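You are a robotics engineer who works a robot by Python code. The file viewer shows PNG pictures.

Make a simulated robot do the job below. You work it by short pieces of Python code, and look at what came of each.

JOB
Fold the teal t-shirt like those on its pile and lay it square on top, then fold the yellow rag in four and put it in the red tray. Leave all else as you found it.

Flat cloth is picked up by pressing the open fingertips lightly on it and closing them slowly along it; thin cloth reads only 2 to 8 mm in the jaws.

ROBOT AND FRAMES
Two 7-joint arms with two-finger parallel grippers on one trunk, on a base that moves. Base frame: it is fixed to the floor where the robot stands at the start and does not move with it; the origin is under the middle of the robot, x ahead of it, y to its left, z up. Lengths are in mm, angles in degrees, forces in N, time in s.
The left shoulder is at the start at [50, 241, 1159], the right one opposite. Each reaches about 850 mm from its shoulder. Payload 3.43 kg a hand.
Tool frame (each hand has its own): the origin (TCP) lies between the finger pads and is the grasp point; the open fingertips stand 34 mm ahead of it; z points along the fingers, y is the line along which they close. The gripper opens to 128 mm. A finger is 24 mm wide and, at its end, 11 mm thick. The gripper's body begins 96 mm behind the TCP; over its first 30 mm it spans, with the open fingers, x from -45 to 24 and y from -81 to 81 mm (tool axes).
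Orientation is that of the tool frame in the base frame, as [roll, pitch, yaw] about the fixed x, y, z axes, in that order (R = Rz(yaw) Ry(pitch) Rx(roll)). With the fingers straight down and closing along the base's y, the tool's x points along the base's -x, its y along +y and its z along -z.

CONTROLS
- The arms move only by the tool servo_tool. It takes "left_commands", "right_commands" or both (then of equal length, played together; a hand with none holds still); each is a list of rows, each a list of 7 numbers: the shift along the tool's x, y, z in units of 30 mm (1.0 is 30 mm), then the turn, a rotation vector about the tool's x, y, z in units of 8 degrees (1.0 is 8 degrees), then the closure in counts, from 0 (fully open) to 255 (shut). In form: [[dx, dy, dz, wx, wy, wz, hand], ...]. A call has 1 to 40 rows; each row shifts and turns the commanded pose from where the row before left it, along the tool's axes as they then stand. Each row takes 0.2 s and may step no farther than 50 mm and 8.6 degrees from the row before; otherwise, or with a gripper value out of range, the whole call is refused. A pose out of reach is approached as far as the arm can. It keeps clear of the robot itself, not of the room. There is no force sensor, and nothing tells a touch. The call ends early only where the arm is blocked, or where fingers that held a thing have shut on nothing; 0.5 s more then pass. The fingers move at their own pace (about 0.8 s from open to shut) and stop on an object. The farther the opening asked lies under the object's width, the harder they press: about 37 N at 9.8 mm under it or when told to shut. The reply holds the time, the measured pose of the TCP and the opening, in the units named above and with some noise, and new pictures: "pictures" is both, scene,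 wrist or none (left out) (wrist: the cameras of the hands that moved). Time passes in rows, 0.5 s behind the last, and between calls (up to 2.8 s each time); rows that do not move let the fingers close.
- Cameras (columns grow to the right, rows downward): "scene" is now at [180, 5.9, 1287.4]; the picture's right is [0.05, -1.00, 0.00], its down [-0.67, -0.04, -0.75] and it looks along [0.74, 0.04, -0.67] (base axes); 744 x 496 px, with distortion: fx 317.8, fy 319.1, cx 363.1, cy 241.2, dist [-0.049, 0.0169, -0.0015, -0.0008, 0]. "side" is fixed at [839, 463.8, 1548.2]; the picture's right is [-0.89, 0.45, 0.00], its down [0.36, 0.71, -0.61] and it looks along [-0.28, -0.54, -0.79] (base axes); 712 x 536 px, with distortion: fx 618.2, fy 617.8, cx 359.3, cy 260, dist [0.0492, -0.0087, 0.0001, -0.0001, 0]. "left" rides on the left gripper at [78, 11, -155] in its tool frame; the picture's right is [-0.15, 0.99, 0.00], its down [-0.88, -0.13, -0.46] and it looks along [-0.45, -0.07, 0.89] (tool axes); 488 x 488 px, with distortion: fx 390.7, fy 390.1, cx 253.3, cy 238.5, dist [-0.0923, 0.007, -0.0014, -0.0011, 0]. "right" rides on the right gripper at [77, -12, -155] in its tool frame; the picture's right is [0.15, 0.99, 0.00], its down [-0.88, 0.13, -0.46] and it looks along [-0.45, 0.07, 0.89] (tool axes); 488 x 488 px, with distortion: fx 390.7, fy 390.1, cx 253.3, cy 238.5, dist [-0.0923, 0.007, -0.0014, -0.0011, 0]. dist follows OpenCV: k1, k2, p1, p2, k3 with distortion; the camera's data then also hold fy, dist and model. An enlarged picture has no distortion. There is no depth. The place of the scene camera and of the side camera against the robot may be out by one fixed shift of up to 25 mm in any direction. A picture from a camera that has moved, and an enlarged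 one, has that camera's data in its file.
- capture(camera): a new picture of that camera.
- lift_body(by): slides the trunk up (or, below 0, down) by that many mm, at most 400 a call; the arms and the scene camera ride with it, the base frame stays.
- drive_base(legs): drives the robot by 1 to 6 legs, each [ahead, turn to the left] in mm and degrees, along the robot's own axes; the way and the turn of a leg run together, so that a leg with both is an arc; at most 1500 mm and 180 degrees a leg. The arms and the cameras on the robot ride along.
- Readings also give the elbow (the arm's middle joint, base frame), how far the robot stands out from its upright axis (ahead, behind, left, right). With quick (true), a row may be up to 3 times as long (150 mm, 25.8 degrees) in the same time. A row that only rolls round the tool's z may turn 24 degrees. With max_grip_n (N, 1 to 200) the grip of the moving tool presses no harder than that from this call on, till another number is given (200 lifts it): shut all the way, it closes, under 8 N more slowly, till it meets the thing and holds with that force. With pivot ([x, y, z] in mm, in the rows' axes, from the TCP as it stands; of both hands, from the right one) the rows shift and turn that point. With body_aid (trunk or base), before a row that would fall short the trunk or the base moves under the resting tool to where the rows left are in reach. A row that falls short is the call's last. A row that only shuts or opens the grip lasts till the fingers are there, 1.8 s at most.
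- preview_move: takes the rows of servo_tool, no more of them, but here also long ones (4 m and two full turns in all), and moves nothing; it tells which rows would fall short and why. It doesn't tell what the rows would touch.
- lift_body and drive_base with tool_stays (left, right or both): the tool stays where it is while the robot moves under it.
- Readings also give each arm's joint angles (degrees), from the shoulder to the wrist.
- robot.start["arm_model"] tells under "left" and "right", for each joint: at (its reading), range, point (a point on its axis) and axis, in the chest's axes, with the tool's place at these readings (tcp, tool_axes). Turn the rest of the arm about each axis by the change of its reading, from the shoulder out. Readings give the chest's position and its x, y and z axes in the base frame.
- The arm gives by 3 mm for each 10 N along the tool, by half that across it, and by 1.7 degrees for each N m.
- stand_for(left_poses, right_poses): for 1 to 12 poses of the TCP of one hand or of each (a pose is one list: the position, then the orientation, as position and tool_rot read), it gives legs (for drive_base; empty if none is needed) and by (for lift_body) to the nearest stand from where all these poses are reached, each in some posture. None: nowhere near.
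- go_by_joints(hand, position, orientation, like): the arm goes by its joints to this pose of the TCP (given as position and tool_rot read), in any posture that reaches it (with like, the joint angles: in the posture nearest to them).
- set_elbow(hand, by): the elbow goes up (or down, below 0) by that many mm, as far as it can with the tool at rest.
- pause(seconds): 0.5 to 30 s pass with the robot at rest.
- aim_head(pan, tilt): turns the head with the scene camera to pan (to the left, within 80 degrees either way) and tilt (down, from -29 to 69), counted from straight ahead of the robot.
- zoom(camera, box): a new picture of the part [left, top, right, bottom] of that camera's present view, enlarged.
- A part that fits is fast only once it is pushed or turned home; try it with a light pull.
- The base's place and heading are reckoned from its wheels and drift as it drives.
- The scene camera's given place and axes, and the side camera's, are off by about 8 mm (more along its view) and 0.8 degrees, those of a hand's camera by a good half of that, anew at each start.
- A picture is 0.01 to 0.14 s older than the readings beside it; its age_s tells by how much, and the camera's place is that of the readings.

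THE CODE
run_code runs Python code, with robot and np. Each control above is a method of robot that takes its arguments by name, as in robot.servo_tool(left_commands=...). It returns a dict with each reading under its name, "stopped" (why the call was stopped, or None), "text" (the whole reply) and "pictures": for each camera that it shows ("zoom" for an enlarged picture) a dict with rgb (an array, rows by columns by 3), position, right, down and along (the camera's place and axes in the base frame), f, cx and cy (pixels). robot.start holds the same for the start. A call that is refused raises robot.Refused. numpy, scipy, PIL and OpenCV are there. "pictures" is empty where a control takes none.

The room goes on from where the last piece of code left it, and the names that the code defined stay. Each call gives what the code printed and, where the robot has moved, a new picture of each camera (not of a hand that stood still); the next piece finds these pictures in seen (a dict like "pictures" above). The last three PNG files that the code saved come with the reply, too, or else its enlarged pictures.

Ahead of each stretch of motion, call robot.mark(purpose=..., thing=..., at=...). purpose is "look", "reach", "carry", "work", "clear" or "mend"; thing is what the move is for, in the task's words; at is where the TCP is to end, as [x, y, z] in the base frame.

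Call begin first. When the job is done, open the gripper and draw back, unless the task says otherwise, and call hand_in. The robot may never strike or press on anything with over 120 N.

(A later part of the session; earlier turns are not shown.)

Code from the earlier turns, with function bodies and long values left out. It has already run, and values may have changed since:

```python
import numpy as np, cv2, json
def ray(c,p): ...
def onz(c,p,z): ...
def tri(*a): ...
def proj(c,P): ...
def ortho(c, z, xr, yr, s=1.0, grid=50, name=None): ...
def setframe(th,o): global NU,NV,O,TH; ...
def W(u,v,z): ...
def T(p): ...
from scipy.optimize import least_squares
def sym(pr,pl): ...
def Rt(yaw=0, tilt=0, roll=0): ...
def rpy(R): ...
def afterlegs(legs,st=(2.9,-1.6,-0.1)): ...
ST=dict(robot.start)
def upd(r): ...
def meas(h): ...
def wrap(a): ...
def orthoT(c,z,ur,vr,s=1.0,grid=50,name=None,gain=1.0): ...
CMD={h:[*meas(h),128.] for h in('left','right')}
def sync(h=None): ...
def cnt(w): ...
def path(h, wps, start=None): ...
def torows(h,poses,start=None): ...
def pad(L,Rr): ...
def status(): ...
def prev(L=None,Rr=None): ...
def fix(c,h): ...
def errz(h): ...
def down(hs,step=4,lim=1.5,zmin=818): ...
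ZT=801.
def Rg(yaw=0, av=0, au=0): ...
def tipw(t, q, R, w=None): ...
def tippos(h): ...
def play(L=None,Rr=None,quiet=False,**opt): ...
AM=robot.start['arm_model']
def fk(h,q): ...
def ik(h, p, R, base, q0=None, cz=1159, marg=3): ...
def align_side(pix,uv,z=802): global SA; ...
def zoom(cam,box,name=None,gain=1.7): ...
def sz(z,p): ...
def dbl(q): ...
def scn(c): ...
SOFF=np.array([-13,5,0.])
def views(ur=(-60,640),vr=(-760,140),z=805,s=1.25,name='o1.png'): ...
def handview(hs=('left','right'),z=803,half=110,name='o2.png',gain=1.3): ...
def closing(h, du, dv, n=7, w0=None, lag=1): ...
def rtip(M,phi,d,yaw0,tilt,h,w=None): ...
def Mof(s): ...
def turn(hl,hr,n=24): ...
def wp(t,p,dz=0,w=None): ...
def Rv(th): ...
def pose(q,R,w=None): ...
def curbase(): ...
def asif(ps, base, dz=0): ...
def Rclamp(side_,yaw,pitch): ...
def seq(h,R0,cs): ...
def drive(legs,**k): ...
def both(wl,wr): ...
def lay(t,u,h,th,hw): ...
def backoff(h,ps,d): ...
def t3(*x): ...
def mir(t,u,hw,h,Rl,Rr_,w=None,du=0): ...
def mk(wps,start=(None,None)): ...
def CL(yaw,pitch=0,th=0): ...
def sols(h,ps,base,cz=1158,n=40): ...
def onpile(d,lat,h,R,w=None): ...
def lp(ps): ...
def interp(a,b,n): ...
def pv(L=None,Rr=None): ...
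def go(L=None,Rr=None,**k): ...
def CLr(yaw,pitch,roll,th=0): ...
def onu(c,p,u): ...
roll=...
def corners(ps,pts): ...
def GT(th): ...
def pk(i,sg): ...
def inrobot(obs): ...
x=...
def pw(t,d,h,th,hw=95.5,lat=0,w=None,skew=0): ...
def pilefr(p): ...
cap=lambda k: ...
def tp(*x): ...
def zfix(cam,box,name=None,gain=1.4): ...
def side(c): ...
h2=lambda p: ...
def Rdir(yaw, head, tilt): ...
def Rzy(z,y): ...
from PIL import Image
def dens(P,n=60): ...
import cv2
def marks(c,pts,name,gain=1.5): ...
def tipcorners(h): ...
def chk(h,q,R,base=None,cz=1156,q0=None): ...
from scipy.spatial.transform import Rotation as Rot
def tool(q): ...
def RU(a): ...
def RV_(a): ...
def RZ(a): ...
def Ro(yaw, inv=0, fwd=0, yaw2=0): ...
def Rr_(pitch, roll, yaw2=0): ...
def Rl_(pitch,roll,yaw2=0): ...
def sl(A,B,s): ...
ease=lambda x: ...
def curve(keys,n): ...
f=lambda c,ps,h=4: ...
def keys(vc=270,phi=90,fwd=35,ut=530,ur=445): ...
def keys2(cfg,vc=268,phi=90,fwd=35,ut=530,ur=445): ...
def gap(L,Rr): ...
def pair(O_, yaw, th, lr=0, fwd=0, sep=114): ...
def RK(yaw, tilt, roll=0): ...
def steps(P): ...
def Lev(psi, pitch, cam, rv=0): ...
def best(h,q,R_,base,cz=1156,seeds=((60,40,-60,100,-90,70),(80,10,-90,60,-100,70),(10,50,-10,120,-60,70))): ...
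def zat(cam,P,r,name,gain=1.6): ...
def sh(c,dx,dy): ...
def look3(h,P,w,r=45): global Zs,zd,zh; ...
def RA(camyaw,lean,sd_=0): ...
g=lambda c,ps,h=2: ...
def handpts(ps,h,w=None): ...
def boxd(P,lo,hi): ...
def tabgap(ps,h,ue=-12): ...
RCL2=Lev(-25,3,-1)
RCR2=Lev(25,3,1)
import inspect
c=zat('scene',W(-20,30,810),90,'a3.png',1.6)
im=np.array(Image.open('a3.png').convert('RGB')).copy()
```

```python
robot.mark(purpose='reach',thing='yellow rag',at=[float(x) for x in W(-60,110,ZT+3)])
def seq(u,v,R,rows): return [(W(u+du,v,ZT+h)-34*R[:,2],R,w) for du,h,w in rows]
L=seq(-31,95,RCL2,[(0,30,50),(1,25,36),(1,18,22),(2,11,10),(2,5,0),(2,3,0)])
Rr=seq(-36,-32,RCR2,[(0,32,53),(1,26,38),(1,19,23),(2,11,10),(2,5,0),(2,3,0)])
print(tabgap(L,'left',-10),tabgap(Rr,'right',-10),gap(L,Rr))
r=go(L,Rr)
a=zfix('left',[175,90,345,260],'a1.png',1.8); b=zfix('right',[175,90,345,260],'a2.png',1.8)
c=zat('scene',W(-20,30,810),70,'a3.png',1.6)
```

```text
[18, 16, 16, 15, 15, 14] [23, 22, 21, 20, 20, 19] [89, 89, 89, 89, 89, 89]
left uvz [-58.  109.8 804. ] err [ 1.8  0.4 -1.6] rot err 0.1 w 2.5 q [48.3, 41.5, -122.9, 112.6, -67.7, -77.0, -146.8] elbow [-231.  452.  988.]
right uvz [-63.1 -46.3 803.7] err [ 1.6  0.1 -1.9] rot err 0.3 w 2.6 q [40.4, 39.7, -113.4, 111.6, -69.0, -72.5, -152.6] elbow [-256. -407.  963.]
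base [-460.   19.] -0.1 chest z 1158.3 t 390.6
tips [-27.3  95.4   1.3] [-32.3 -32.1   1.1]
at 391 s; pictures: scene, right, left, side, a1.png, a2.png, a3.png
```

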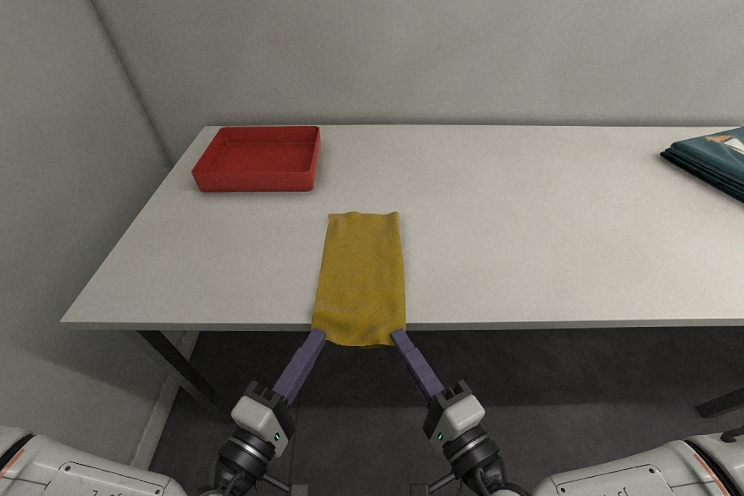

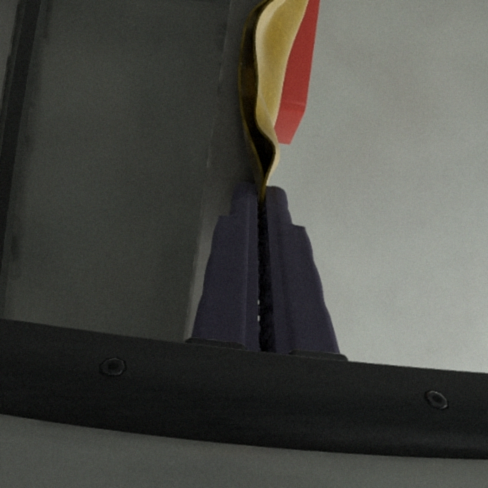

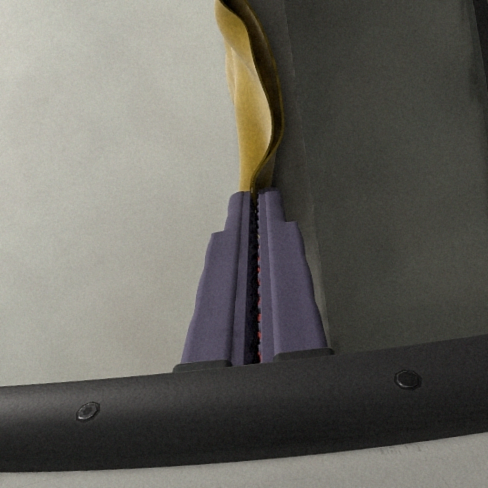

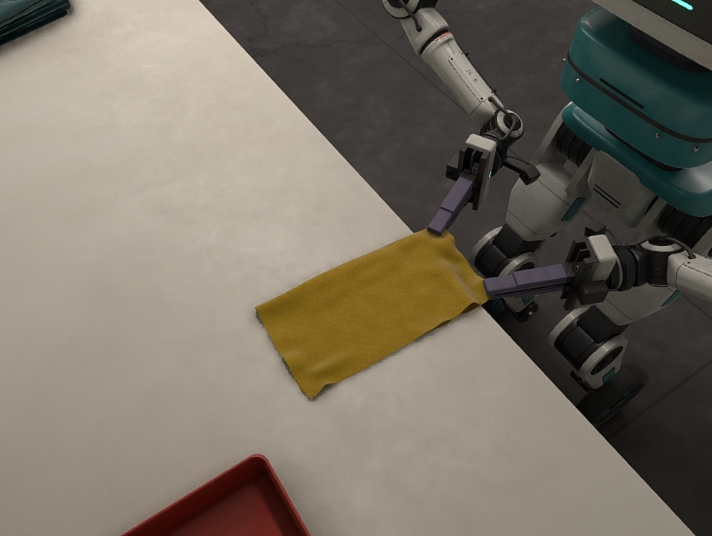

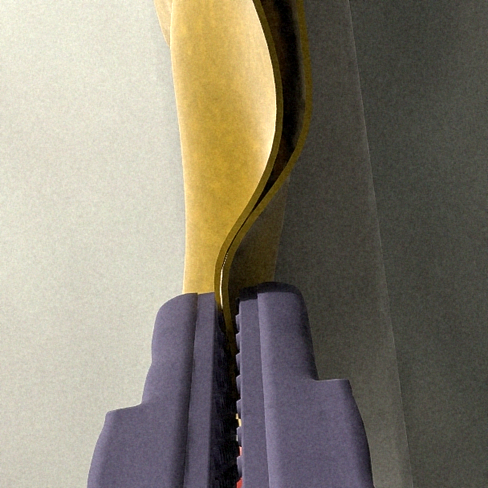

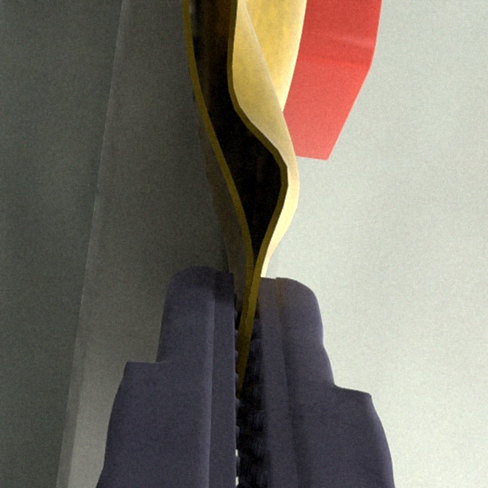

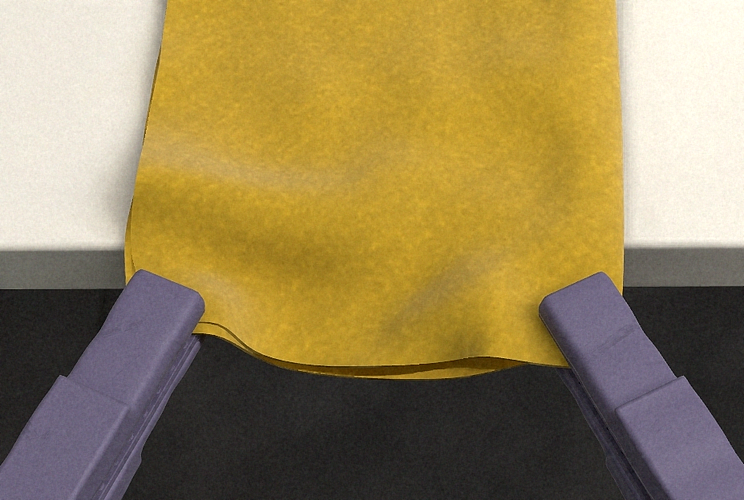

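```python
print(AM['left']['range'],AM['right']['range'])
def chain(h,items,q0=None,cz=1157):
    q=q0 if q0 is not None else ST[h+'_joint angles']
    for tip,R,base in items:
        r=chk(h,tip,R,base=base,q0=q,cz=cz); q=r[0]; print(h,np.round(tip),np.round(base),r)
    return q
B0=tuple(curbase()); B1=(-185,140,0)
for h,v0,ps,cam,vt in (('left',95,-25,-1,332),('right',-32,25,1,205)):
    items=[((-25,v0,50),Lev(ps,10,cam),B0),((0,v0,130),Lev(ps,22,cam),B0),((40,v0,220),Lev(ps,34,cam),B0),((90,v0+40,310),Lev(ps,42,cam),B0),((130,v0+80,380),Lev(ps,45,cam),B0),
           ((410,vt,380),Lev(ps,45,cam),B1),((415,vt,320),Lev(ps,47,cam),B1),((500,vt,230),Lev(ps,50,cam),B1),((570,vt,140),Lev(ps,50,cam),B1),((500,vt,80),Lev(ps,55,cam),B1),((425,vt,15),Lev(ps,60,cam),B1)]
    chain(h,items)
a=zfix('left',[225,160,285,220],'a1.png',2.2); b=zfix('right',[232,160,292,220],'a2.png',2.2)
```

```text
[[-66.0, 170.0], [-23.0, 147.0], [-147.0, 147.0], [2.0, 144.0], [-164.0, 164.0], [-115.0, 115.0], [-172.0, 172.0]] [[-66.0, 170.0], [-23.0, 147.0], [-147.0, 147.0], [2.0, 144.0], [-164.0, 164.0], [-115.0, 115.0], [-172.0, 172.0]]
left [-25  95  50] [-460.   19.   -0.] (array([  56.,   48., -121.,  128.,  -55.,  -72., -154.]), 0.0, array([-230.,  477., 1026.]))
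left [  0  95 130] [-460.   19.   -0.] (array([  67.,   55., -105.,  141.,  -18.,  -62., -169.]), 8.8, array([-233.,  503., 1078.]))
left [ 40  95 220] [-460.   19.   -0.] (array([ 115.,   52., -117.,  139.,   33.,  -51., -169.]), 0.0, array([-221.,  494., 1235.]))
left [ 90 135 310] [-460.   19.   -0.] (array([ 153.,   40., -144.,  126.,   58.,  -25., -169.]), 29.0, array([-282.,  449., 1367.]))
left [130 175 380] [-460.   19.   -0.] (array([ 155.,   41., -144.,  119.,   60.,  -24., -169.]), 76.0, array([-292.,  453., 1370.]))
left [410 332 380] [-185  140    0] (array([ 154.,   46., -144.,  120.,   56.,  -26., -169.]), 88.8, array([ -21.,  595., 1351.]))
left [415 332 320] [-185  140    0] (array([ 146.,   47., -144.,  119.,   51.,  -25., -169.]), 77.4, array([1.00e+00, 6.00e+02, 1.33e+03]))
left [500 332 230] [-185  140    0] (array([ 127.,   40., -144.,   98.,   44.,   -9., -169.]), 65.1, array([  69.,  573., 1291.]))
left [570 332 140] [-185  140    0] (array([ 110.,   25., -144.,   58.,  -11.,   26., -112.]), 0.0, array([ 139.,  502., 1240.]))
left [500 332  80] [-185  140    0] (array([ 111.,   33., -144.,   76.,  -26.,   18., -100.]), 0.0, array([ 120.,  539., 1238.]))
left [425 332  15] [-185  140    0] (array([ 108.,   39., -144.,   90.,  -51.,   12.,  -79.]), 0.0, array([ 105.,  569., 1219.]))
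right [-25 -32  50] [-460.   19.   -0.] (array([  48.,   45., -111.,  127.,  -53.,  -70., -161.]), 0.0, array([-244., -428.,  995.]))
right [  0 -32 130] [-460.   19.   -0.] (array([  70.,   48., -106.,  141.,  -15.,  -69., -169.]), 1.3, array([-206., -441., 1075.]))
right [ 40 -32 220] [-460.   19.   -0.] (array([ 109.,   47., -109.,  137.,   33.,  -56., -169.]), 0.0, array([-196., -438., 1223.]))
right [ 90   8 310] [-460.   19.   -0.] (array([ 156.,   15., -144.,  116.,   78.,  -14., -169.]), 0.8, array([-272., -293., 1426.]))
right [130  48 380] [-460.   19.   -0.] (array([ 158.,    6., -144.,  105.,   87.,  -10., -169.]), 39.7, array([-279., -246., 1437.]))
right [410 205 380] [-185  140    0] (array([ 156.,    2., -142.,  101.,   90.,  -11., -169.]), 40.0, array([   5.,  -98., 1434.]))
right [415 205 320] [-185  140    0] (array([ 151.,   -0., -144.,  100.,   89.,  -10., -169.]), 26.9, array([  32.,  -88., 1419.]))
right [500 205 230] [-185  140    0] (array([ 129.,   -1., -144.,   83.,   78.,  -10., -169.]), 34.3, array([ 117.,  -87., 1338.]))
right [570 205 140] [-185  140    0] (array([ 109.,   -3., -144.,   63.,   69.,   -8., -169.]), 42.7, array([ 162.,  -74., 1244.]))
right [500 205  80] [-185  140    0] (array([ 109.,   -2., -144.,   73.,   71.,   -9., -169.]), 23.0, array([ 162.,  -80., 1245.]))
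right [425 205  15] [-185  140    0] (array([ 107.,   -1., -144.,   80.,   73.,  -11., -169.]), 2.8, array([ 166.,  -83., 1232.]))
at 391 s; pictures: a1.png, a2.png
```

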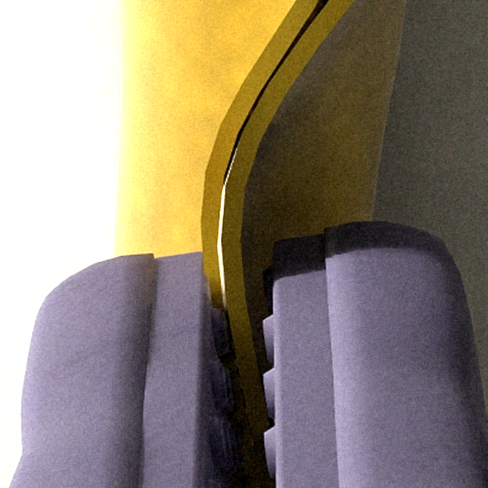

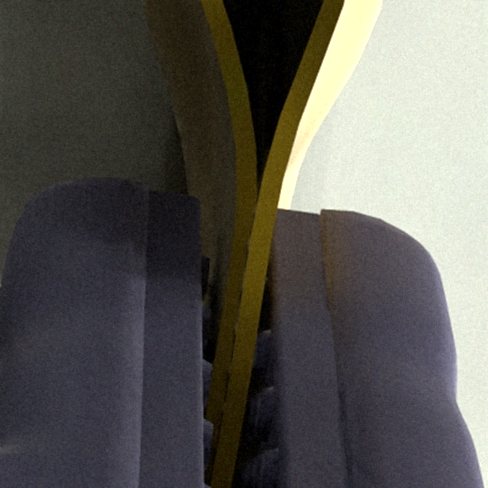

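```python
print([ (k,ST[k]) for k in ST if 'trunk' in k])
def relp(u,v,h,R,base,w=0):
    b=curbase(); Rz=Rot.from_euler('z',b[2]-base[2],degrees=True).as_matrix()
    p=W(u,v,ZT+h)-34*R[:,2]
    return (W(b[0],b[1],0)+Rz@(p-W(base[0],base[1],0)),Rz@R,w)
def plan(keys,sub=3):
    # keys: (u,vc,h,pitch,psi,base)
    L=[];Rr=[]
    prev=np.r_[-31.5,31.5,3,2,25,B0]
    for k in keys:
        k=np.r_[k[:5],k[5]]
        for s in np.arange(1,sub+1)/sub:
            x=prev+(k-prev)*s
            L.append(relp(x[0]+2.5,x[1]+63.5,x[2],Lev(-x[4],x[3],-1),x[5:]));Rr.append(relp(x[0]-2.5,x[1]-63.5,x[2],Lev(x[4],x[3],1),x[5:]))
        prev=k
    return L,Rr
for B1 in [(-185,140,0),(-215,140,0)]:
  for p1,p2,p3,ps in [(0,0,30,25),(0,0,30,35),(0,10,40,40),(-10,0,30,40),(10,20,45,45)]:
    keys=[(-10,31,100,p1,27,B0),(40,50,230,p1,30,B0),(130,130,375,p1,ps,B0),(415,270,375,p1,ps,B1),(420,270,320,p2,ps,B1),(500,270,235,(p2+p3)/2,ps,B1),(575,270,140,p3,ps,B1),(510,270,90,48,ps,B1),(432,270,22,54,ps,B1)]
    L,Rr=plan(keys)
    print(B1,p1,p2,p3,ps,pv(L,Rr)[:420].replace('\n',' | '))
```

```text
[('trunk travel left (down, up)', [-329.0, 73.0])]
(-185, 140, 0) 0 0 30 25 every row is in reach
(-185, 140, 0) 0 0 30 35 every row is in reach
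(-185, 140, 0) 0 10 40 40 every row is in reach
(-185, 140, 0) -10 0 30 40 every row is in reach
(-185, 140, 0) 10 20 45 45 every row is in reach
(-215, 140, 0) 0 0 30 25 right hand would fall short: row 23, 24, 25 (row 23: joint 3, 7 at its end (1 is at the shoulder); short by 11.0 mm and 3.0 degrees; another posture of the arm reaches the last pose; with body_aid the robot looks for a place from which the rows are in reach)
(-215, 140, 0) 0 0 30 35 every row is in reach
(-215, 140, 0) 0 10 40 40 every row is in reach
(-215, 140, 0) -10 0 30 40 every row is in reach
(-215, 140, 0) 10 20 45 45 left hand would fall short: row 21 (row 21: the arm is stretched; short by 21.0 mm and 2.0 degrees; another posture of the arm reaches the last pose; with body_aid the robot looks for a place from which the rows are in reach) | right hand would fall short: row 21 (row 21: the arm is stretched; short by 11.0 mm and 1.0 degrees; another posture of the arm reaches the last pose; with body_aid the robot looks for a place f
at 391 s; pictures: scene, side
```

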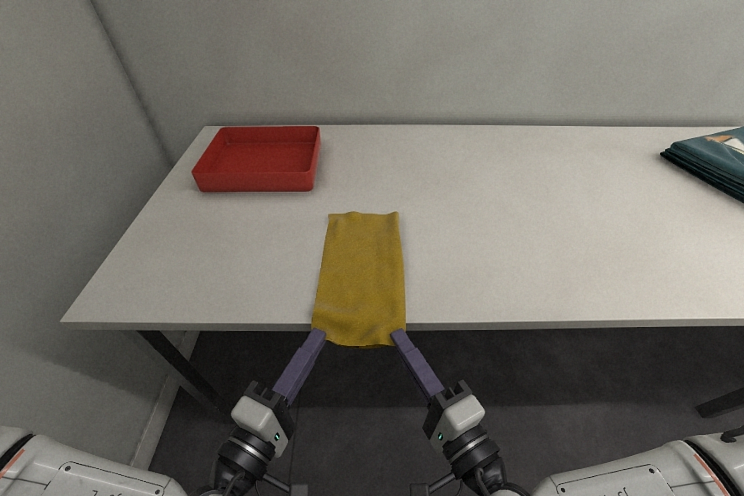

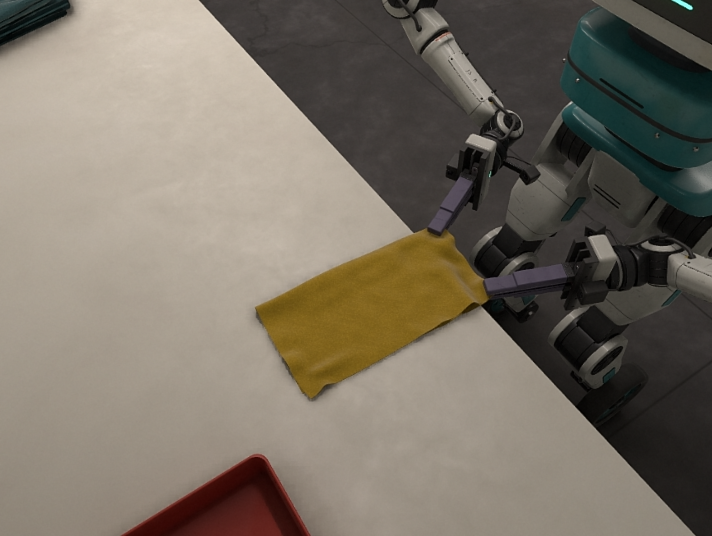

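```python
B1=(-185,140,0)
def sim(L,Rr,every=3):
    out={}
    for h,P in (('left',L),('right',Rr)):
        q=np.array(ST[h+'_joint angles'],float)
        for i,(p,R,w) in enumerate(P):
            r=ik(h,p,R,curbase(),q0=q,cz=1158); q=r[0]
            if (i+1)%every==0: print(h,i+1,r[0].astype(int).tolist(),r[1],(r[2]-[B0[0],B0[1],0]).round().tolist())
for p1,p2,p3,ps in [(0,5,32,33)]:
    keys=[(-10,31,100,p1,26,B0),(40,50,230,p1,28,B0),(130,130,375,p1,ps,B0),(415,270,375,p1,ps,B1),(420,270,320,p2,ps,B1),(500,270,235,(p2+p3)/2,ps,B1),(575,270,140,p3,ps,B1),(510,270,90,46,ps,B1),(432,270,22,54,ps,B1)]
    L,Rr=plan(keys,4); print(pv(L,Rr)); print(min(gap(L,Rr))); sim(L,Rr,4)
```

```text
every row is in reach
91
left 4 [59, 49, -120, 127, -62, -73, -155] 0.0 [232.0, 462.0, 1036.0]
left 8 [80, 61, -113, 139, -38, -57, -161] 0.0 [213.0, 503.0, 1122.0]
left 12 [112, 73, -112, 123, -7, -16, -168] 0.0 [152.0, 532.0, 1192.0]
left 16 [111, 74, -110, 120, -8, -11, -166] 0.0 [148.0, 534.0, 1188.0]
left 20 [103, 74, -108, 118, -12, -11, -164] 0.0 [155.0, 533.0, 1176.0]
left 24 [102, 58, -116, 96, -5, -2, -160] 0.0 [228.0, 494.0, 1188.0]
left 28 [95, 39, -121, 64, 0, 16, -151] 0.0 [304.0, 420.0, 1172.0]
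left 32 [104, 39, -137, 74, 2, 17, -139] 0.0 [296.0, 425.0, 1206.0]
left 36 [104, 44, -142, 86, 2, 12, -139] 0.0 [281.0, 445.0, 1198.0]
right 4 [49, 46, -110, 127, -61, -70, -162] 0.0 [217.0, -452.0, 1003.0]
right 8 [75, 46, -107, 137, -32, -67, -169] 0.0 [267.0, -453.0, 1093.0]
right 12 [104, 33, -101, 119, 2, -52, -169] 0.0 [314.0, -393.0, 1218.0]
right 16 [103, 29, -101, 115, 2, -52, -169] 0.0 [323.0, -376.0, 1218.0]
right 20 [99, 29, -103, 114, 0, -51, -167] 0.0 [328.0, -373.0, 1196.0]
right 24 [96, 23, -107, 93, 11, -33, -167] 0.0 [341.0, -345.0, 1181.0]
right 28 [97, 7, -126, 60, 34, -7, -166] 0.0 [358.0, -263.0, 1183.0]
right 32 [105, 4, -140, 70, 47, -3, -159] 0.0 [353.0, -251.0, 1223.0]
right 36 [98, 11, -132, 83, 41, -12, -158] 0.0 [355.0, -285.0, 1188.0]
at 391 s; pictures: scene, side
```

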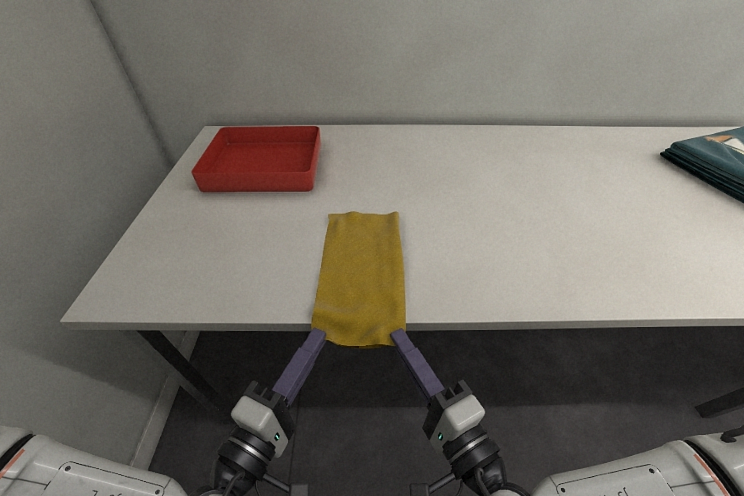

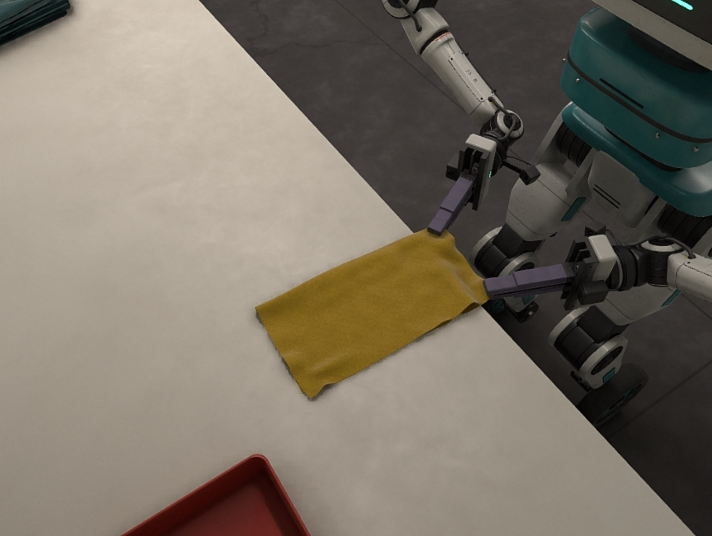

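```python
c=scn(cap('scene'))
z=zfix('scene',[100,330,280,450],'a1.png',2.5)
print([T(onz(c,p,0)).round().tolist() for p in [(150,462),(180,392)]])
zt=zfix('scene',[175,105,340,215],'a2.png',1.5)
def summ(L,Rr,B1):
    s=''
    for h,P in (('left',L),('right',Rr)):
        q=np.array(ST[h+'_joint angles'],float);Q=[];E=[];er=0
        for i,(p,R,w) in enumerate(P):
            r=ik(h,p,R,curbase(),q0=q,cz=1158); q=r[0];Q.append(q);er=max(er,r[1])
            e=r[2]-[B0[0],B0[1],0];a=np.radians(B1[2]);E.append(B1[1]+e[0]*np.sin(a)+e[1]*np.cos(a))
        Q=np.array(Q); s+=f' {h}: err {er} last {Q[-1].astype(int).tolist()} minq3 {Q[:,2].min()} minq4 {Q[:,3].min()} elb v {max(E[11:]):.0f}'
    return s
for B1 in [(-185,100,0),(-190,100,6),(-195,100,12),(-185,70,8)]:
  for p1,p2,p3,ps in [(0,5,32,33)]:
    a=np.radians(-B1[2]); d=np.array([415-B1[0],262-B1[1]]); d=np.array([d[0]*np.cos(a)-d[1]*np.sin(a),d[0]*np.sin(a)+d[1]*np.cos(a)])
    keys=[(-10,31,100,p1,26,B0),(40,50,230,p1,28,B0),(B0[0]+d[0],B0[1]+d[1],375,p1,ps,B0),(415,262,375,p1,ps,B1),(420,262,320,p2,ps,B1),(500,262,235,(p2+p3)/2,ps,B1),(575,262,140,p3,ps,B1),(510,262,90,46,ps,B1),(432,262,22,54,ps,B1)]
    L,Rr=plan(keys,4); print(B1,pv(L,Rr)[:200]); print(summ(L,Rr,B1))
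```

```text
[[-82.0, 753.0, 0.0], [152.0, 740.0, 0.0]]
(-185, 100, 0) every row is in reach
 left: err 0 last [101, 49, -138, 84, -10, 17, -132] minq3 -138.0 minq4 61.0 elb v 641 right: err 0 last [98, 6, -132, 79, 45, -13, -159] minq3 -142.0 minq4 55.0 elb v -120
(-190, 100, 6) every row is in reach
 left: err 0 last [97, 38, -134, 75, -8, 20, -132] minq3 -134.0 minq4 48.0 elb v 637 right: err 0 last [95, 17, -127, 85, 42, -19, -162] minq3 -133.0 minq4 64.0 elb v -150
(-195, 100, 12) every row is in reach
 left: err 0 last [93, 28, -129, 65, -13, 26, -129] minq3 -129.0 minq4 26.0 elb v 629 right: err 0 last [93, 27, -123, 91, 38, -24, -162] minq3 -127.0 minq4 72.0 elb v -171
(-185, 70, 8) every row is in reach
 left: err 0 last [94, 39, -129, 71, -14, 25, -130] minq3 -129.0 minq4 42.0 elb v 612 right: err 0 last [93, 16, -123, 85, 42, -24, -162] minq3 -128.0 minq4 65.0 elb v -169
at 391 s; pictures: scene, side, a1.png, a2.png
```

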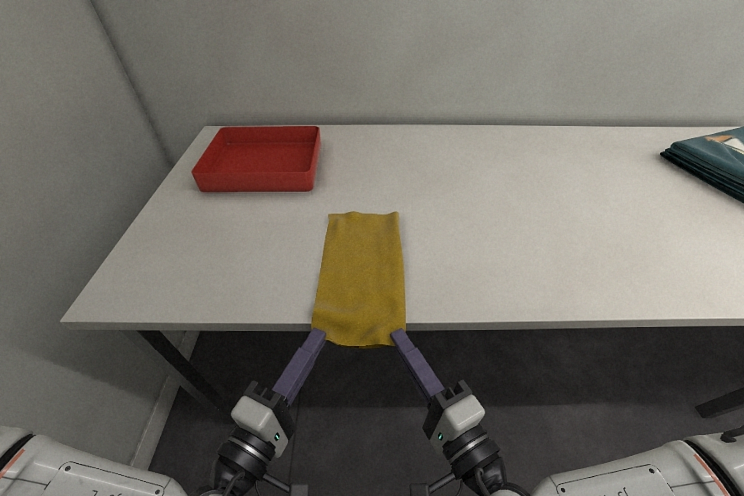

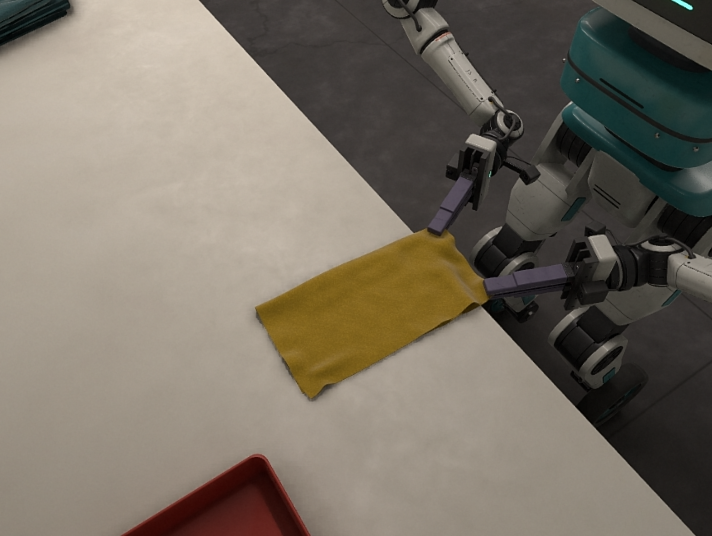

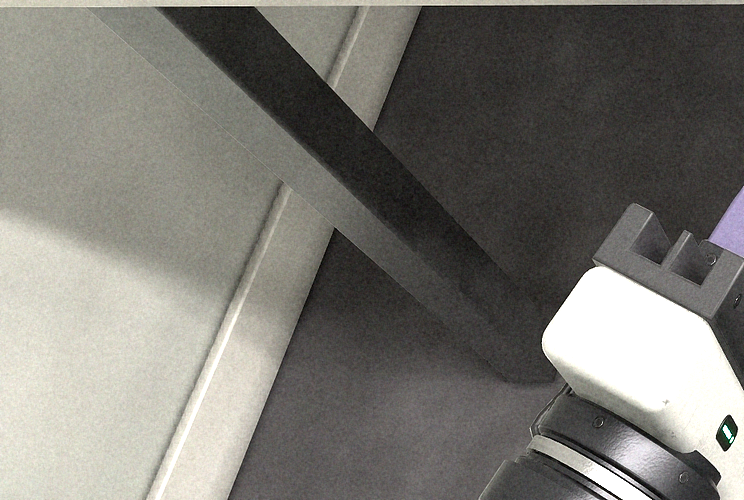

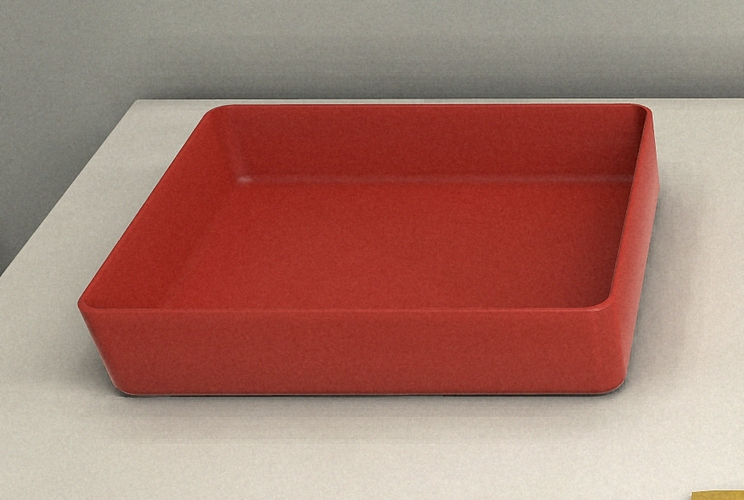

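```python
print('bottom',g(zt,[(130,395),(610,392)],0),'farfloor',g(zt,[(245,180),(630,178)],3))
for hh in (45,50,55,60): print(hh,g(zt,[(90,310),(600,308),(225,105),(640,103)],hh))
SIDE0=cap('side')['rgb'].copy()
B1=(-190,100,6)
def pair(u,vc,h,pitch,psi,yaw=0,half=63.5,du=2.5,wl=0,wr=0):
    Rz=Rot.from_euler('z',yaw,degrees=True).as_matrix(); c=W(u,vc,ZT+h); out=[]
    for s,w in ((1,wl),(-1,wr)):
        R=Rz@Lev(-s*psi,pitch,-s); out.append((c+Rz@(s*du*NU+s*half*NV)-34*R[:,2],R,w))
    return out
a=np.radians(-B1[2]); d=np.array([405-B1[0],268-B1[1]]); d=np.array([d[0]*np.cos(a)-d[1]*np.sin(a),d[0]*np.sin(a)+d[1]*np.cos(a)])
print(d)
ue,ve=B0[0]+d[0],B0[1]+d[1]
keys=[(-31.5,31.5,3,2,25,0),(-24,31.5,60,2,25,0),(5,33,145,1,26,0),(55,42,235,0,28,-1),(112,72,315,0,30,-3.5),(ue,ve,380,0,32,-6)]
X=curve(keys,22); PP=[pair(*x) for x in X]; L=[p[0] for p in PP]; Rr=[p[1] for p in PP]
print(steps(L),steps(Rr),min(gap(L,Rr)),tabgap(L[:6],'left',-10),np.linalg.norm(L[0][0]-CMD['left'][0]),np.linalg.norm(Rr[0][0]-CMD['right'][0]))
robot.mark(purpose='carry',thing='yellow rag',at=[float(x) for x in L[-1][0]])
r=go(L,Rr)
```

```text
bottom [[361.2, 429.6], [362.6, 155.4]] farfloor [[606.5, 435.7], [607.8, 168.9]]
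45 [[379.2, 442.0], [379.6, 157.5], [632.2, 444.3], [633.7, 160.1]]
50 [[371.4, 437.2], [371.9, 156.0], [621.6, 439.5], [623.0, 158.5]]
55 [[363.7, 432.4], [364.1, 154.5], [610.9, 434.7], [612.3, 157.0]]
60 [[355.9, 427.6], [356.3, 152.9], [600.2, 429.8], [601.6, 155.4]]
[609.30130957 104.88524278]
(np.float64(26.36292366663159), np.float64(1.118899243368956)) (np.float64(25.858709343787304), np.float64(0.47820566066307674)) 89 [14, 20, 34, 50, 68, 88] 10.791312397135798 10.791312397135798
left uvz [ 134.4  208.2 1178.8] err [ 2.8  0.8 -2.2] rot err 0.5 w 2.5 q [110.3, 69.5, -109.5, 113.7, -21.4, -6.2, -152.0] elbow [-284.  544. 1195.]
right uvz [ 112.    46.4 1179.8] err [ 2.5  0.7 -1.2] rot err 0.2 w 2.6 q [117.6, 24.5, -114.5, 117.2, 4.8, -59.8, -155.2] elbow [-151. -335. 1284.]
base [-460.   19.] -0.1 chest z 1157.2 t 395.4
tips [161.2 187.4 377.6] [142.5  61.4 378.7]
at 396 s; pictures: scene, right, left, side
```

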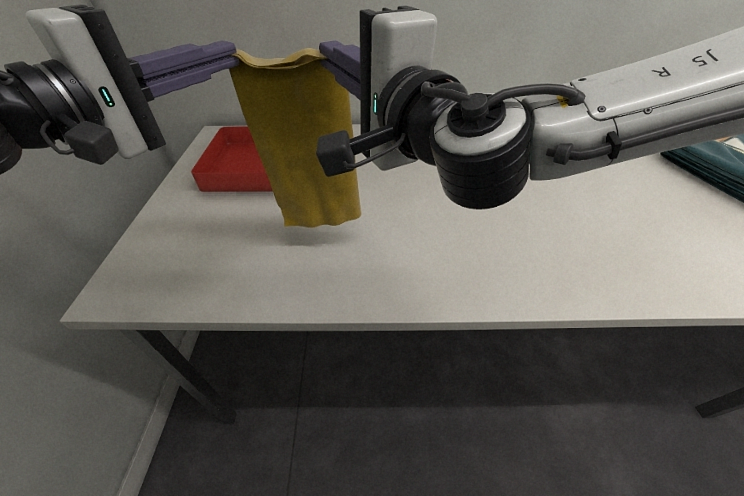

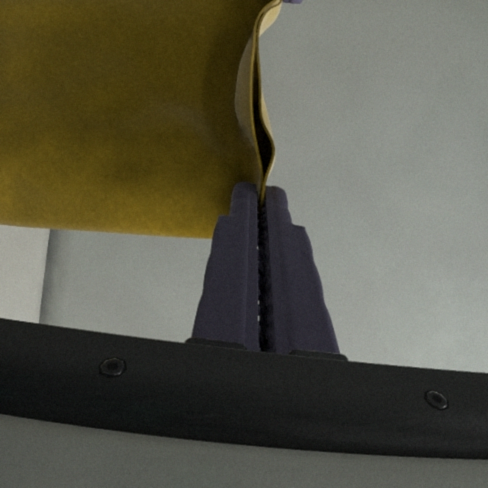

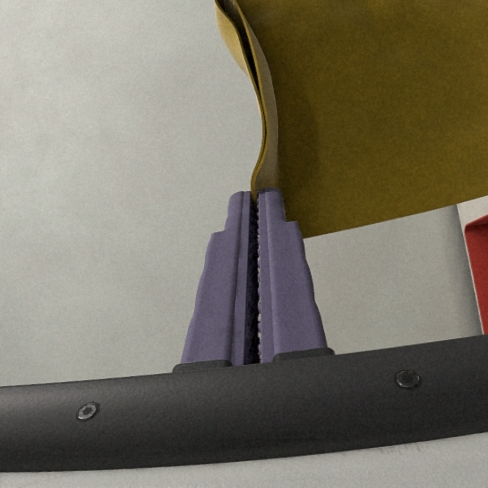

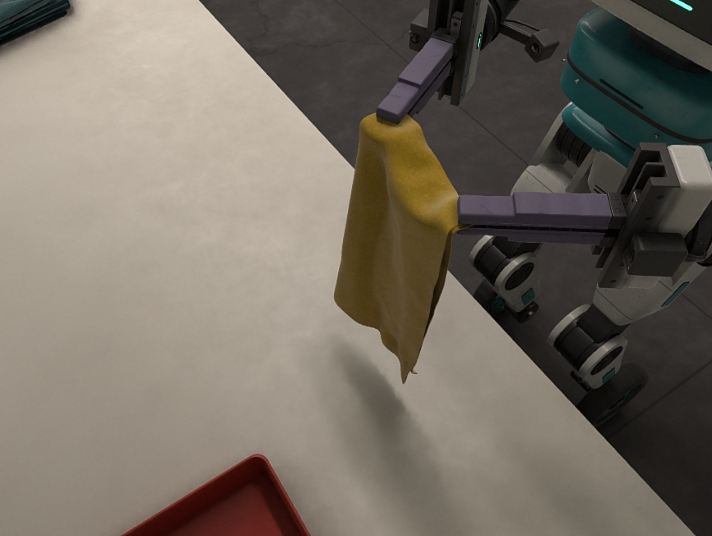

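```python
print([(k,ST[k]) for k in ST if 'stand' in k])
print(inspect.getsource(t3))
cs=scn(cap('scene')); cd=side(cap('side'))
print(t3(cs,(284,225),cd,(403,382)),t3(cs,(361,217),cd,(335,302)))
def roll(b,legs,n=6):
    u,v,hd=b;out=[]
    for s,t in legs:
        for i in range(n):
            a=np.radians(hd+t/n/2);u+=s/n*np.cos(a);v+=s/n*np.sin(a);hd+=t/n;out.append((u,v,hd))
    return np.array(out)
f=lambda x:roll(curbase(),[(x[0],x[1]),(x[0],B1[2]-curbase()[2]-x[1])])[-1][:2]-B1[:2]
x=least_squares(f,[140,28]).x; LEGS=[(x[0],x[1]),(x[0],B1[2]-curbase()[2]-x[1])]; print(LEGS)
for u,v,hd in roll(curbase(),LEGS):
    a=np.radians(hd);M=np.array([[np.cos(a),-np.sin(a)],[np.sin(a),np.cos(a)]])
    print(np.round([u,v,hd]),'elbow',(M@[176,525]+[u,v]).round(),'rag',(M@[625,105]+[u,v]).round())
```

```text
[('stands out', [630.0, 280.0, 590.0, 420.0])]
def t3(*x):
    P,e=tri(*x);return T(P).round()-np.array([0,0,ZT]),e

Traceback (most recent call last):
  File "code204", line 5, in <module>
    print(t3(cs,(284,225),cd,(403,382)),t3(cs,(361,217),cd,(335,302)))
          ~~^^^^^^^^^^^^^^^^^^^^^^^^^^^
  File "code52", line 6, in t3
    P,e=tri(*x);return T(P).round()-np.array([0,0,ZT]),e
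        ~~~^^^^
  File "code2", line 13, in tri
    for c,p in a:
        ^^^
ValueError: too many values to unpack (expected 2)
at 397 s; pictures: none, as the robot has not moved
```

```python
print(t3((cs,(284,225)),(cd,(403,382))),t3((cs,(361,217)),(cd,(335,302))))
def roll(b,legs,n=6):
    u,v,hd=b;out=[]
    for s,t in legs:
        for i in range(n):
            a=np.radians(hd+t/n/2);u+=s/n*np.cos(a);v+=s/n*np.sin(a);hd+=t/n;out.append((u,v,hd))
    return np.array(out)
f=lambda x:roll(curbase(),[(x[0],x[1]),(x[0],B1[2]-curbase()[2]-x[1])])[-1][:2]-B1[:2]
x=least_squares(f,[140,28]).x; LEGS=[(x[0],x[1]),(x[0],B1[2]-curbase()[2]-x[1])]; print(LEGS)
for u,v,hd in roll(curbase(),LEGS):
    a=np.radians(hd);M=np.array([[np.cos(a),-np.sin(a)],[np.sin(a),np.cos(a)]])
    print(np.round([u,v,hd]),'elbow',(M@[176,525]+[u,v]).round(),'rag',(M@[625,105]+[u,v]).round())
z=zat('side',W(170,150,950),130,'a1.png',1.5)
```

```text
(array([178., 172.,  55.]), [7.3, 7.3]) (array([190.,  25.,  61.]), [0.7, 0.7])
[(np.float64(142.4476424583525), np.float64(30.722230685023522)), (np.float64(142.4476424583525), np.float64(-24.57515296796482))]
[-436.   20.    5.] elbow [-307.  558.] rag [177. 178.]
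[-413.   23.   10.] elbow [-332.  571.] rag [184. 236.]
[-390.   28.   15.] elbow [-358.  581.] rag [186. 293.]
[-367.   35.   20.] elbow [-384.  589.] rag [182. 351.]
[-345.   44.   25.] elbow [-412.  594.] rag [174. 408.]
[-324.   56.   31.] elbow [-440.  597.] rag [160. 464.]
[-303.   67.   26.] elbow [-380.  615.] rag [209. 440.]
[-282.   77.   22.] elbow [-319.  629.] rag [256. 412.]
[-260.   85.   18.] elbow [-257.  639.] rag [301. 381.]
[-237.   92.   14.] elbow [-195.  644.] rag [343. 347.]
[-214.   97.   10.] elbow [-132.  644.] rag [383. 310.]
[-190.  100.    6.] elbow [-70. 641.] rag [421. 270.]
at 397 s; pictures: a1.png
```

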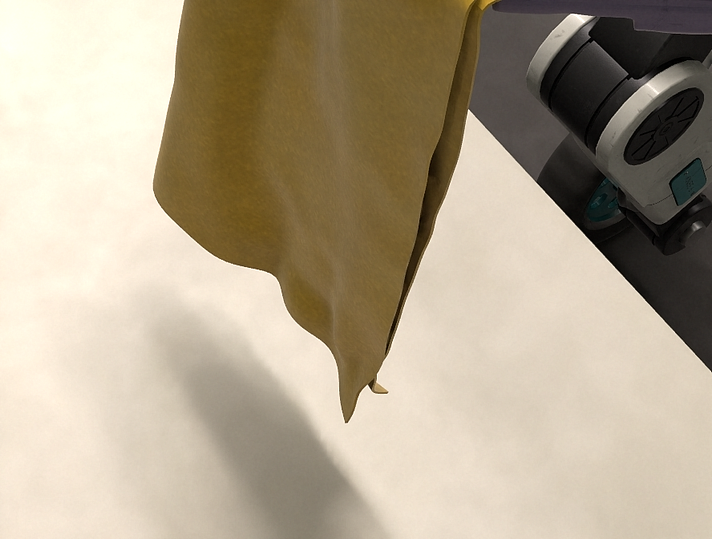

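```python
X=curve([(ue,ve,380,0,32,-6),(ue,ve,400,0,32,-6)],3); PP=[pair(*x) for x in X]; L=[p[0] for p in PP]; Rr=[p[1] for p in PP]
def torel(P,base):
    b=curbase(); Rz=Rot.from_euler('z',b[2]-base[2],degrees=True).as_matrix()
    return [(W(b[0],b[1],0)+Rz@(p-W(base[0],base[1],0)),Rz@R,w) for p,R,w in P]
X2=curve([(405,268,400,0,32),(400,268,325,4,32),(490,268,240,18,32),(575,268,140,32,32),(510,268,90,46,32),(432,268,22,54,32)],30)
PP2=[pair(*x) for x in X2]; L2=torel([p[0] for p in PP2],B1); R2=torel([p[1] for p in PP2],B1)
t=pv(L+L2,Rr+R2); print(t)
if 'every row' in t:
    robot.mark(purpose='carry',thing='yellow rag',at=[float(x) for x in pair(405,268,400,0,32)[0][0]])
    go(L,Rr,quiet=True)
    r=drive(LEGS)
```

```text
every row is in reach
[] None
left uvz [ 382.   354.3 1198.3] err [0. 0. 0.] rot err 0.0 w 2.5 q [118.2, 68.3, -115.4, 113.2, -17.7, -5.7, -152.2] elbow [ -73.  639. 1212.]
right uvz [ 377.   191.8 1198.7] err [0. 0. 0.] rot err 0.0 w 2.6 q [120.2, 24.4, -113.5, 116.8, 8.6, -59.0, -156.5] elbow [ 153. -218. 1296.]
base [-191.  101.] 5.8 chest z 1157.1 t 401.4
tips [411.  336.7 397.1] [405.8 209.9 397.6]
at 402 s; pictures: scene, right, left, side
```

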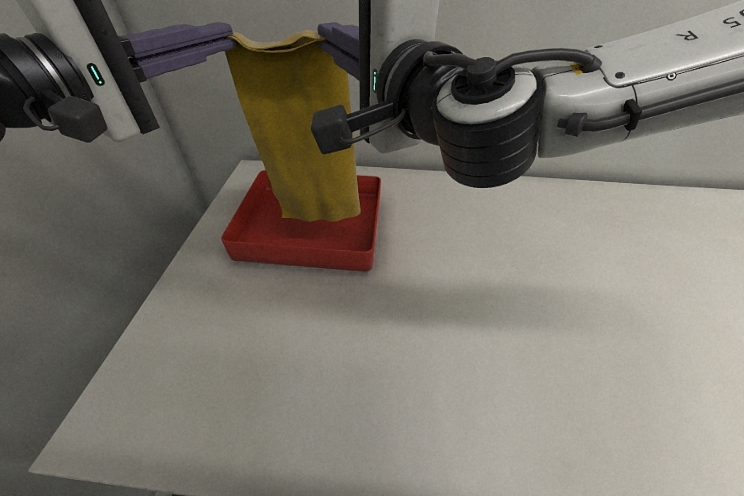

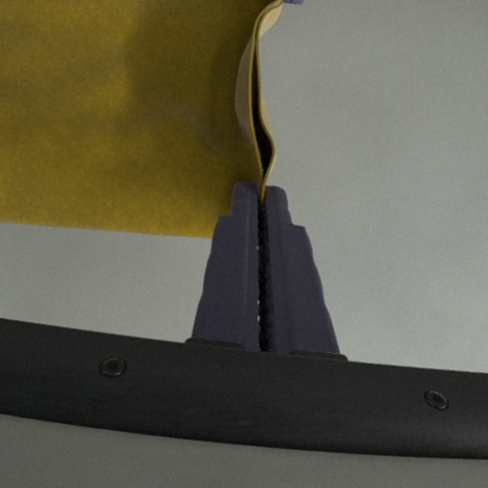

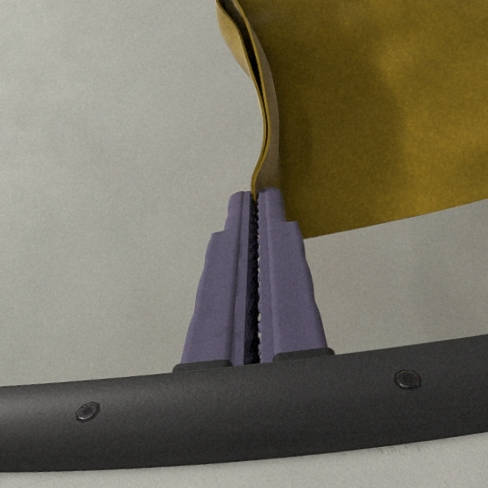

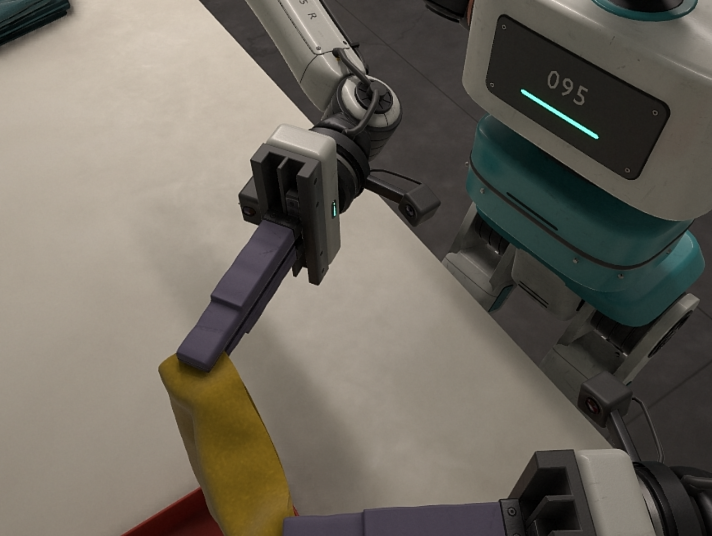

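```python
zt=zfix('scene',[210,155,400,282],'a1.png',1.5)
zs=side(zoom('side',[100,330,380,536],'a2.png',1.6))
zf=zfix('scene',[200,5,360,112],'a3.png',1.5)
for h in ('left','right'):
    p,R=meas(h); print(h,[np.array(proj(zf,p+R@np.array([x,y,34]))).round().ravel().tolist() for x in (-12,12) for y in (0,)],[np.array(proj(zs,p+R@np.array([x,y,34]))).round().ravel().tolist() for x in (-12,12) for y in (-12,12)])
```

```text
left [[106.0, 81.0], [161.0, 92.0]] [[420.0, 653.0], [435.0, 675.0], [427.0, 521.0], [441.0, 550.0]]
right [[641.0, 96.0], [554.0, 105.0]] [[176.0, 117.0], [151.0, 71.0], [256.0, 154.0], [235.0, 109.0]]
at 405 s; pictures: a1.png, a2.png, a3.png
```

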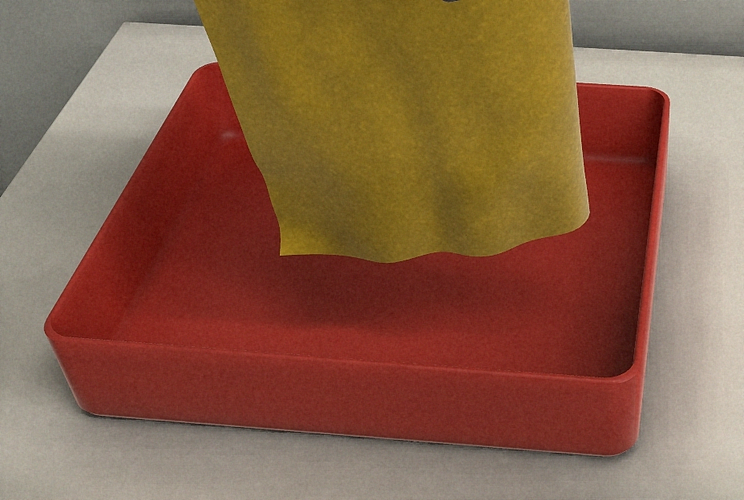

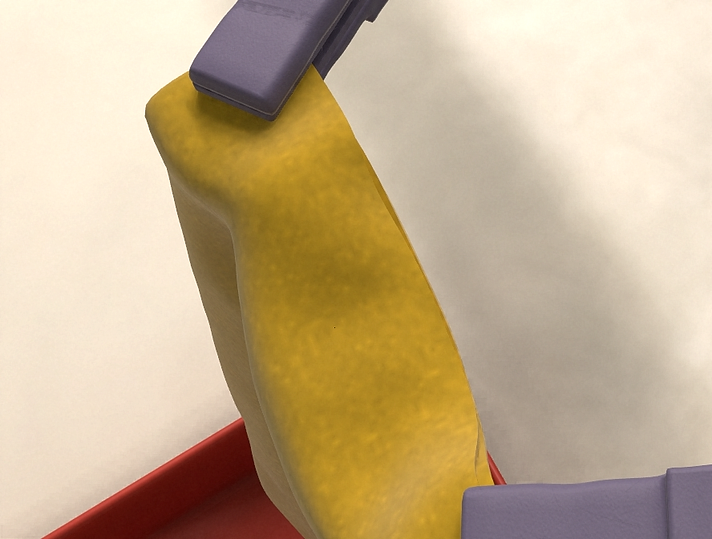

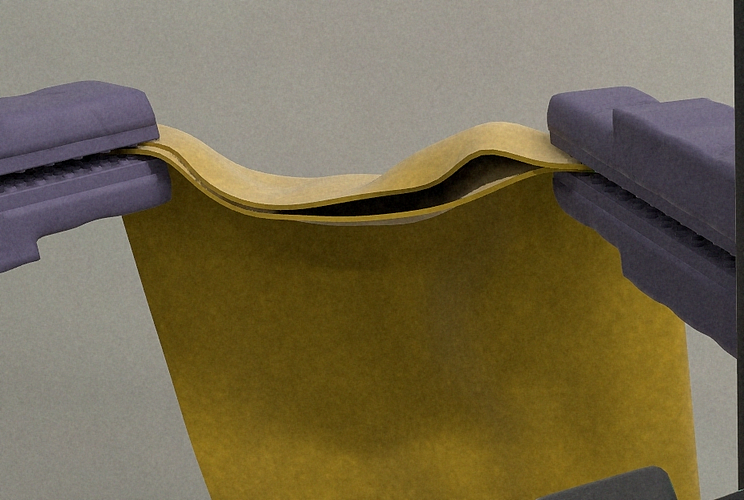

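```python
print(SOFF)
cs=scn(cap('scene'))
print('pos',T(cs['position']),'corner',g(cs,[(29,470),(241,160),(744,189)],0))
def trayinfo(z):
    print('bottom',g(z,[(100,417),(612,456)],0),'farfloor',g(z,[(640,162)],3),'leftfloor',g(z,[(122,325),(200,190)],3))
    for hh in (50,55): print(hh,g(z,[(62,336),(612,380),(215,62),(655,87)],hh))
trayinfo(zt)
pl,Rl=meas('left');pr,Rq=meas('right')
obs=[(pl+Rl@[12,0,34],(164,150)),(pr+Rq@[12,0,34],(551,160))]
def adj(c,x):
    c=dict(c);hd=np.radians(ST['robot x, y, heading'][2]);F=np.array([np.cos(hd),np.sin(hd),0]);Lf=np.array([-np.sin(hd),np.cos(hd),0])
    c['position']=np.array(c['position'])+x[0]*F+x[1]*Lf+[0,0,x[2]];M=Rot.from_rotvec(np.radians(x[3])*Lf+[0,0,np.radians(x[4])]).as_matrix()
    for k in('right','down','along'):c[k]=M@np.array(c[k])
    return c
# earlier sight: tips at the table edge, base-relative
b=curbase();a=np.radians(b[2]);M=np.array([[np.cos(a),-np.sin(a)],[np.sin(a),np.cos(a)]])
old=[W(*(M@np.array([u-B0[0],v-B0[1]])+b[:2]),ZT+h) for u,v,h in ((-29,95.6,61),(-34,-32,65))]
oldpx=[np.array(proj(cs,P)).ravel()+np.array([dx,18])*180/744 for P,dx in zip(old,(3,-3))]
for dzp in (8,1):
    def f(x):
        r=[(np.array(proj(adj(zf,x),P)).ravel()-px)/4.6 for P,px in obs]+[np.array(proj(adj(cs,x),P)).ravel()-px for P,px in zip(old,oldpx)]
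        return np.r_[np.concatenate(r),x[0]/8,x[1]/8,x[2]/dzp,x[3]/0.8,x[4]/0.8]
    s=least_squares(f,np.zeros(5)); print(s.x.round(2),s.fun.round(1)); trayinfo(adj(zt,s.x)); print('corner',g(adj(cs,s.x),[(29,470)],0))
```

```text
[-13.   5.   0.]
pos [ -24.67979435  123.64378565 1279.7       ] corner [[-0.6, 550.4], [740.1, 559.5], [748.9, -810.7]]
bottom [[365.8, 425.1], [368.1, 159.9]] farfloor [[607.7, 166.0]] leftfloor [[429.6, 437.6], [550.1, 434.8]]
50 [[374.1, 433.0], [373.5, 160.7], [620.6, 438.2], [622.2, 159.0]]
55 [[369.5, 429.4], [368.8, 160.3], [613.1, 434.5], [614.7, 158.6]]
[-1.44  2.07 10.09 -0.29 -0.55] [ 0.4 -0.5  0.   0.1 -0.4  0.5 -0.2 -0.2 -0.2  0.3  1.3 -0.4 -0.7]
bottom [[379.7, 431.2], [379.3, 159.1]] farfloor [[626.8, 163.1]] leftfloor [[445.6, 443.6], [570.1, 440.0]]
50 [[389.3, 440.1], [385.8, 160.0], [644.8, 443.9], [643.5, 155.9]]
55 [[384.5, 436.5], [381.1, 159.6], [637.2, 440.3], [635.9, 155.5]]
corner [[4.9, 561.6]]
[-8.34  3.25  0.62 -1.58 -0.81] [ 0.8 -0.6 -0.2 -0.5 -0.8  0.9  0.1 -0.2 -1.   0.4  0.6 -2.  -1. ]
bottom [[385.3, 431.1], [383.2, 158.7]] farfloor [[638.2, 162.0]] leftfloor [[452.8, 444.2], [581.3, 441.8]]
50 [[394.1, 440.1], [388.6, 159.5], [659.2, 447.0], [655.5, 154.6]]
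55 [[389.1, 436.4], [383.7, 159.1], [651.2, 443.3], [647.5, 154.2]]
corner [[10.2, 556.1]]
at 405 s; pictures: none, as the robot has not moved
```

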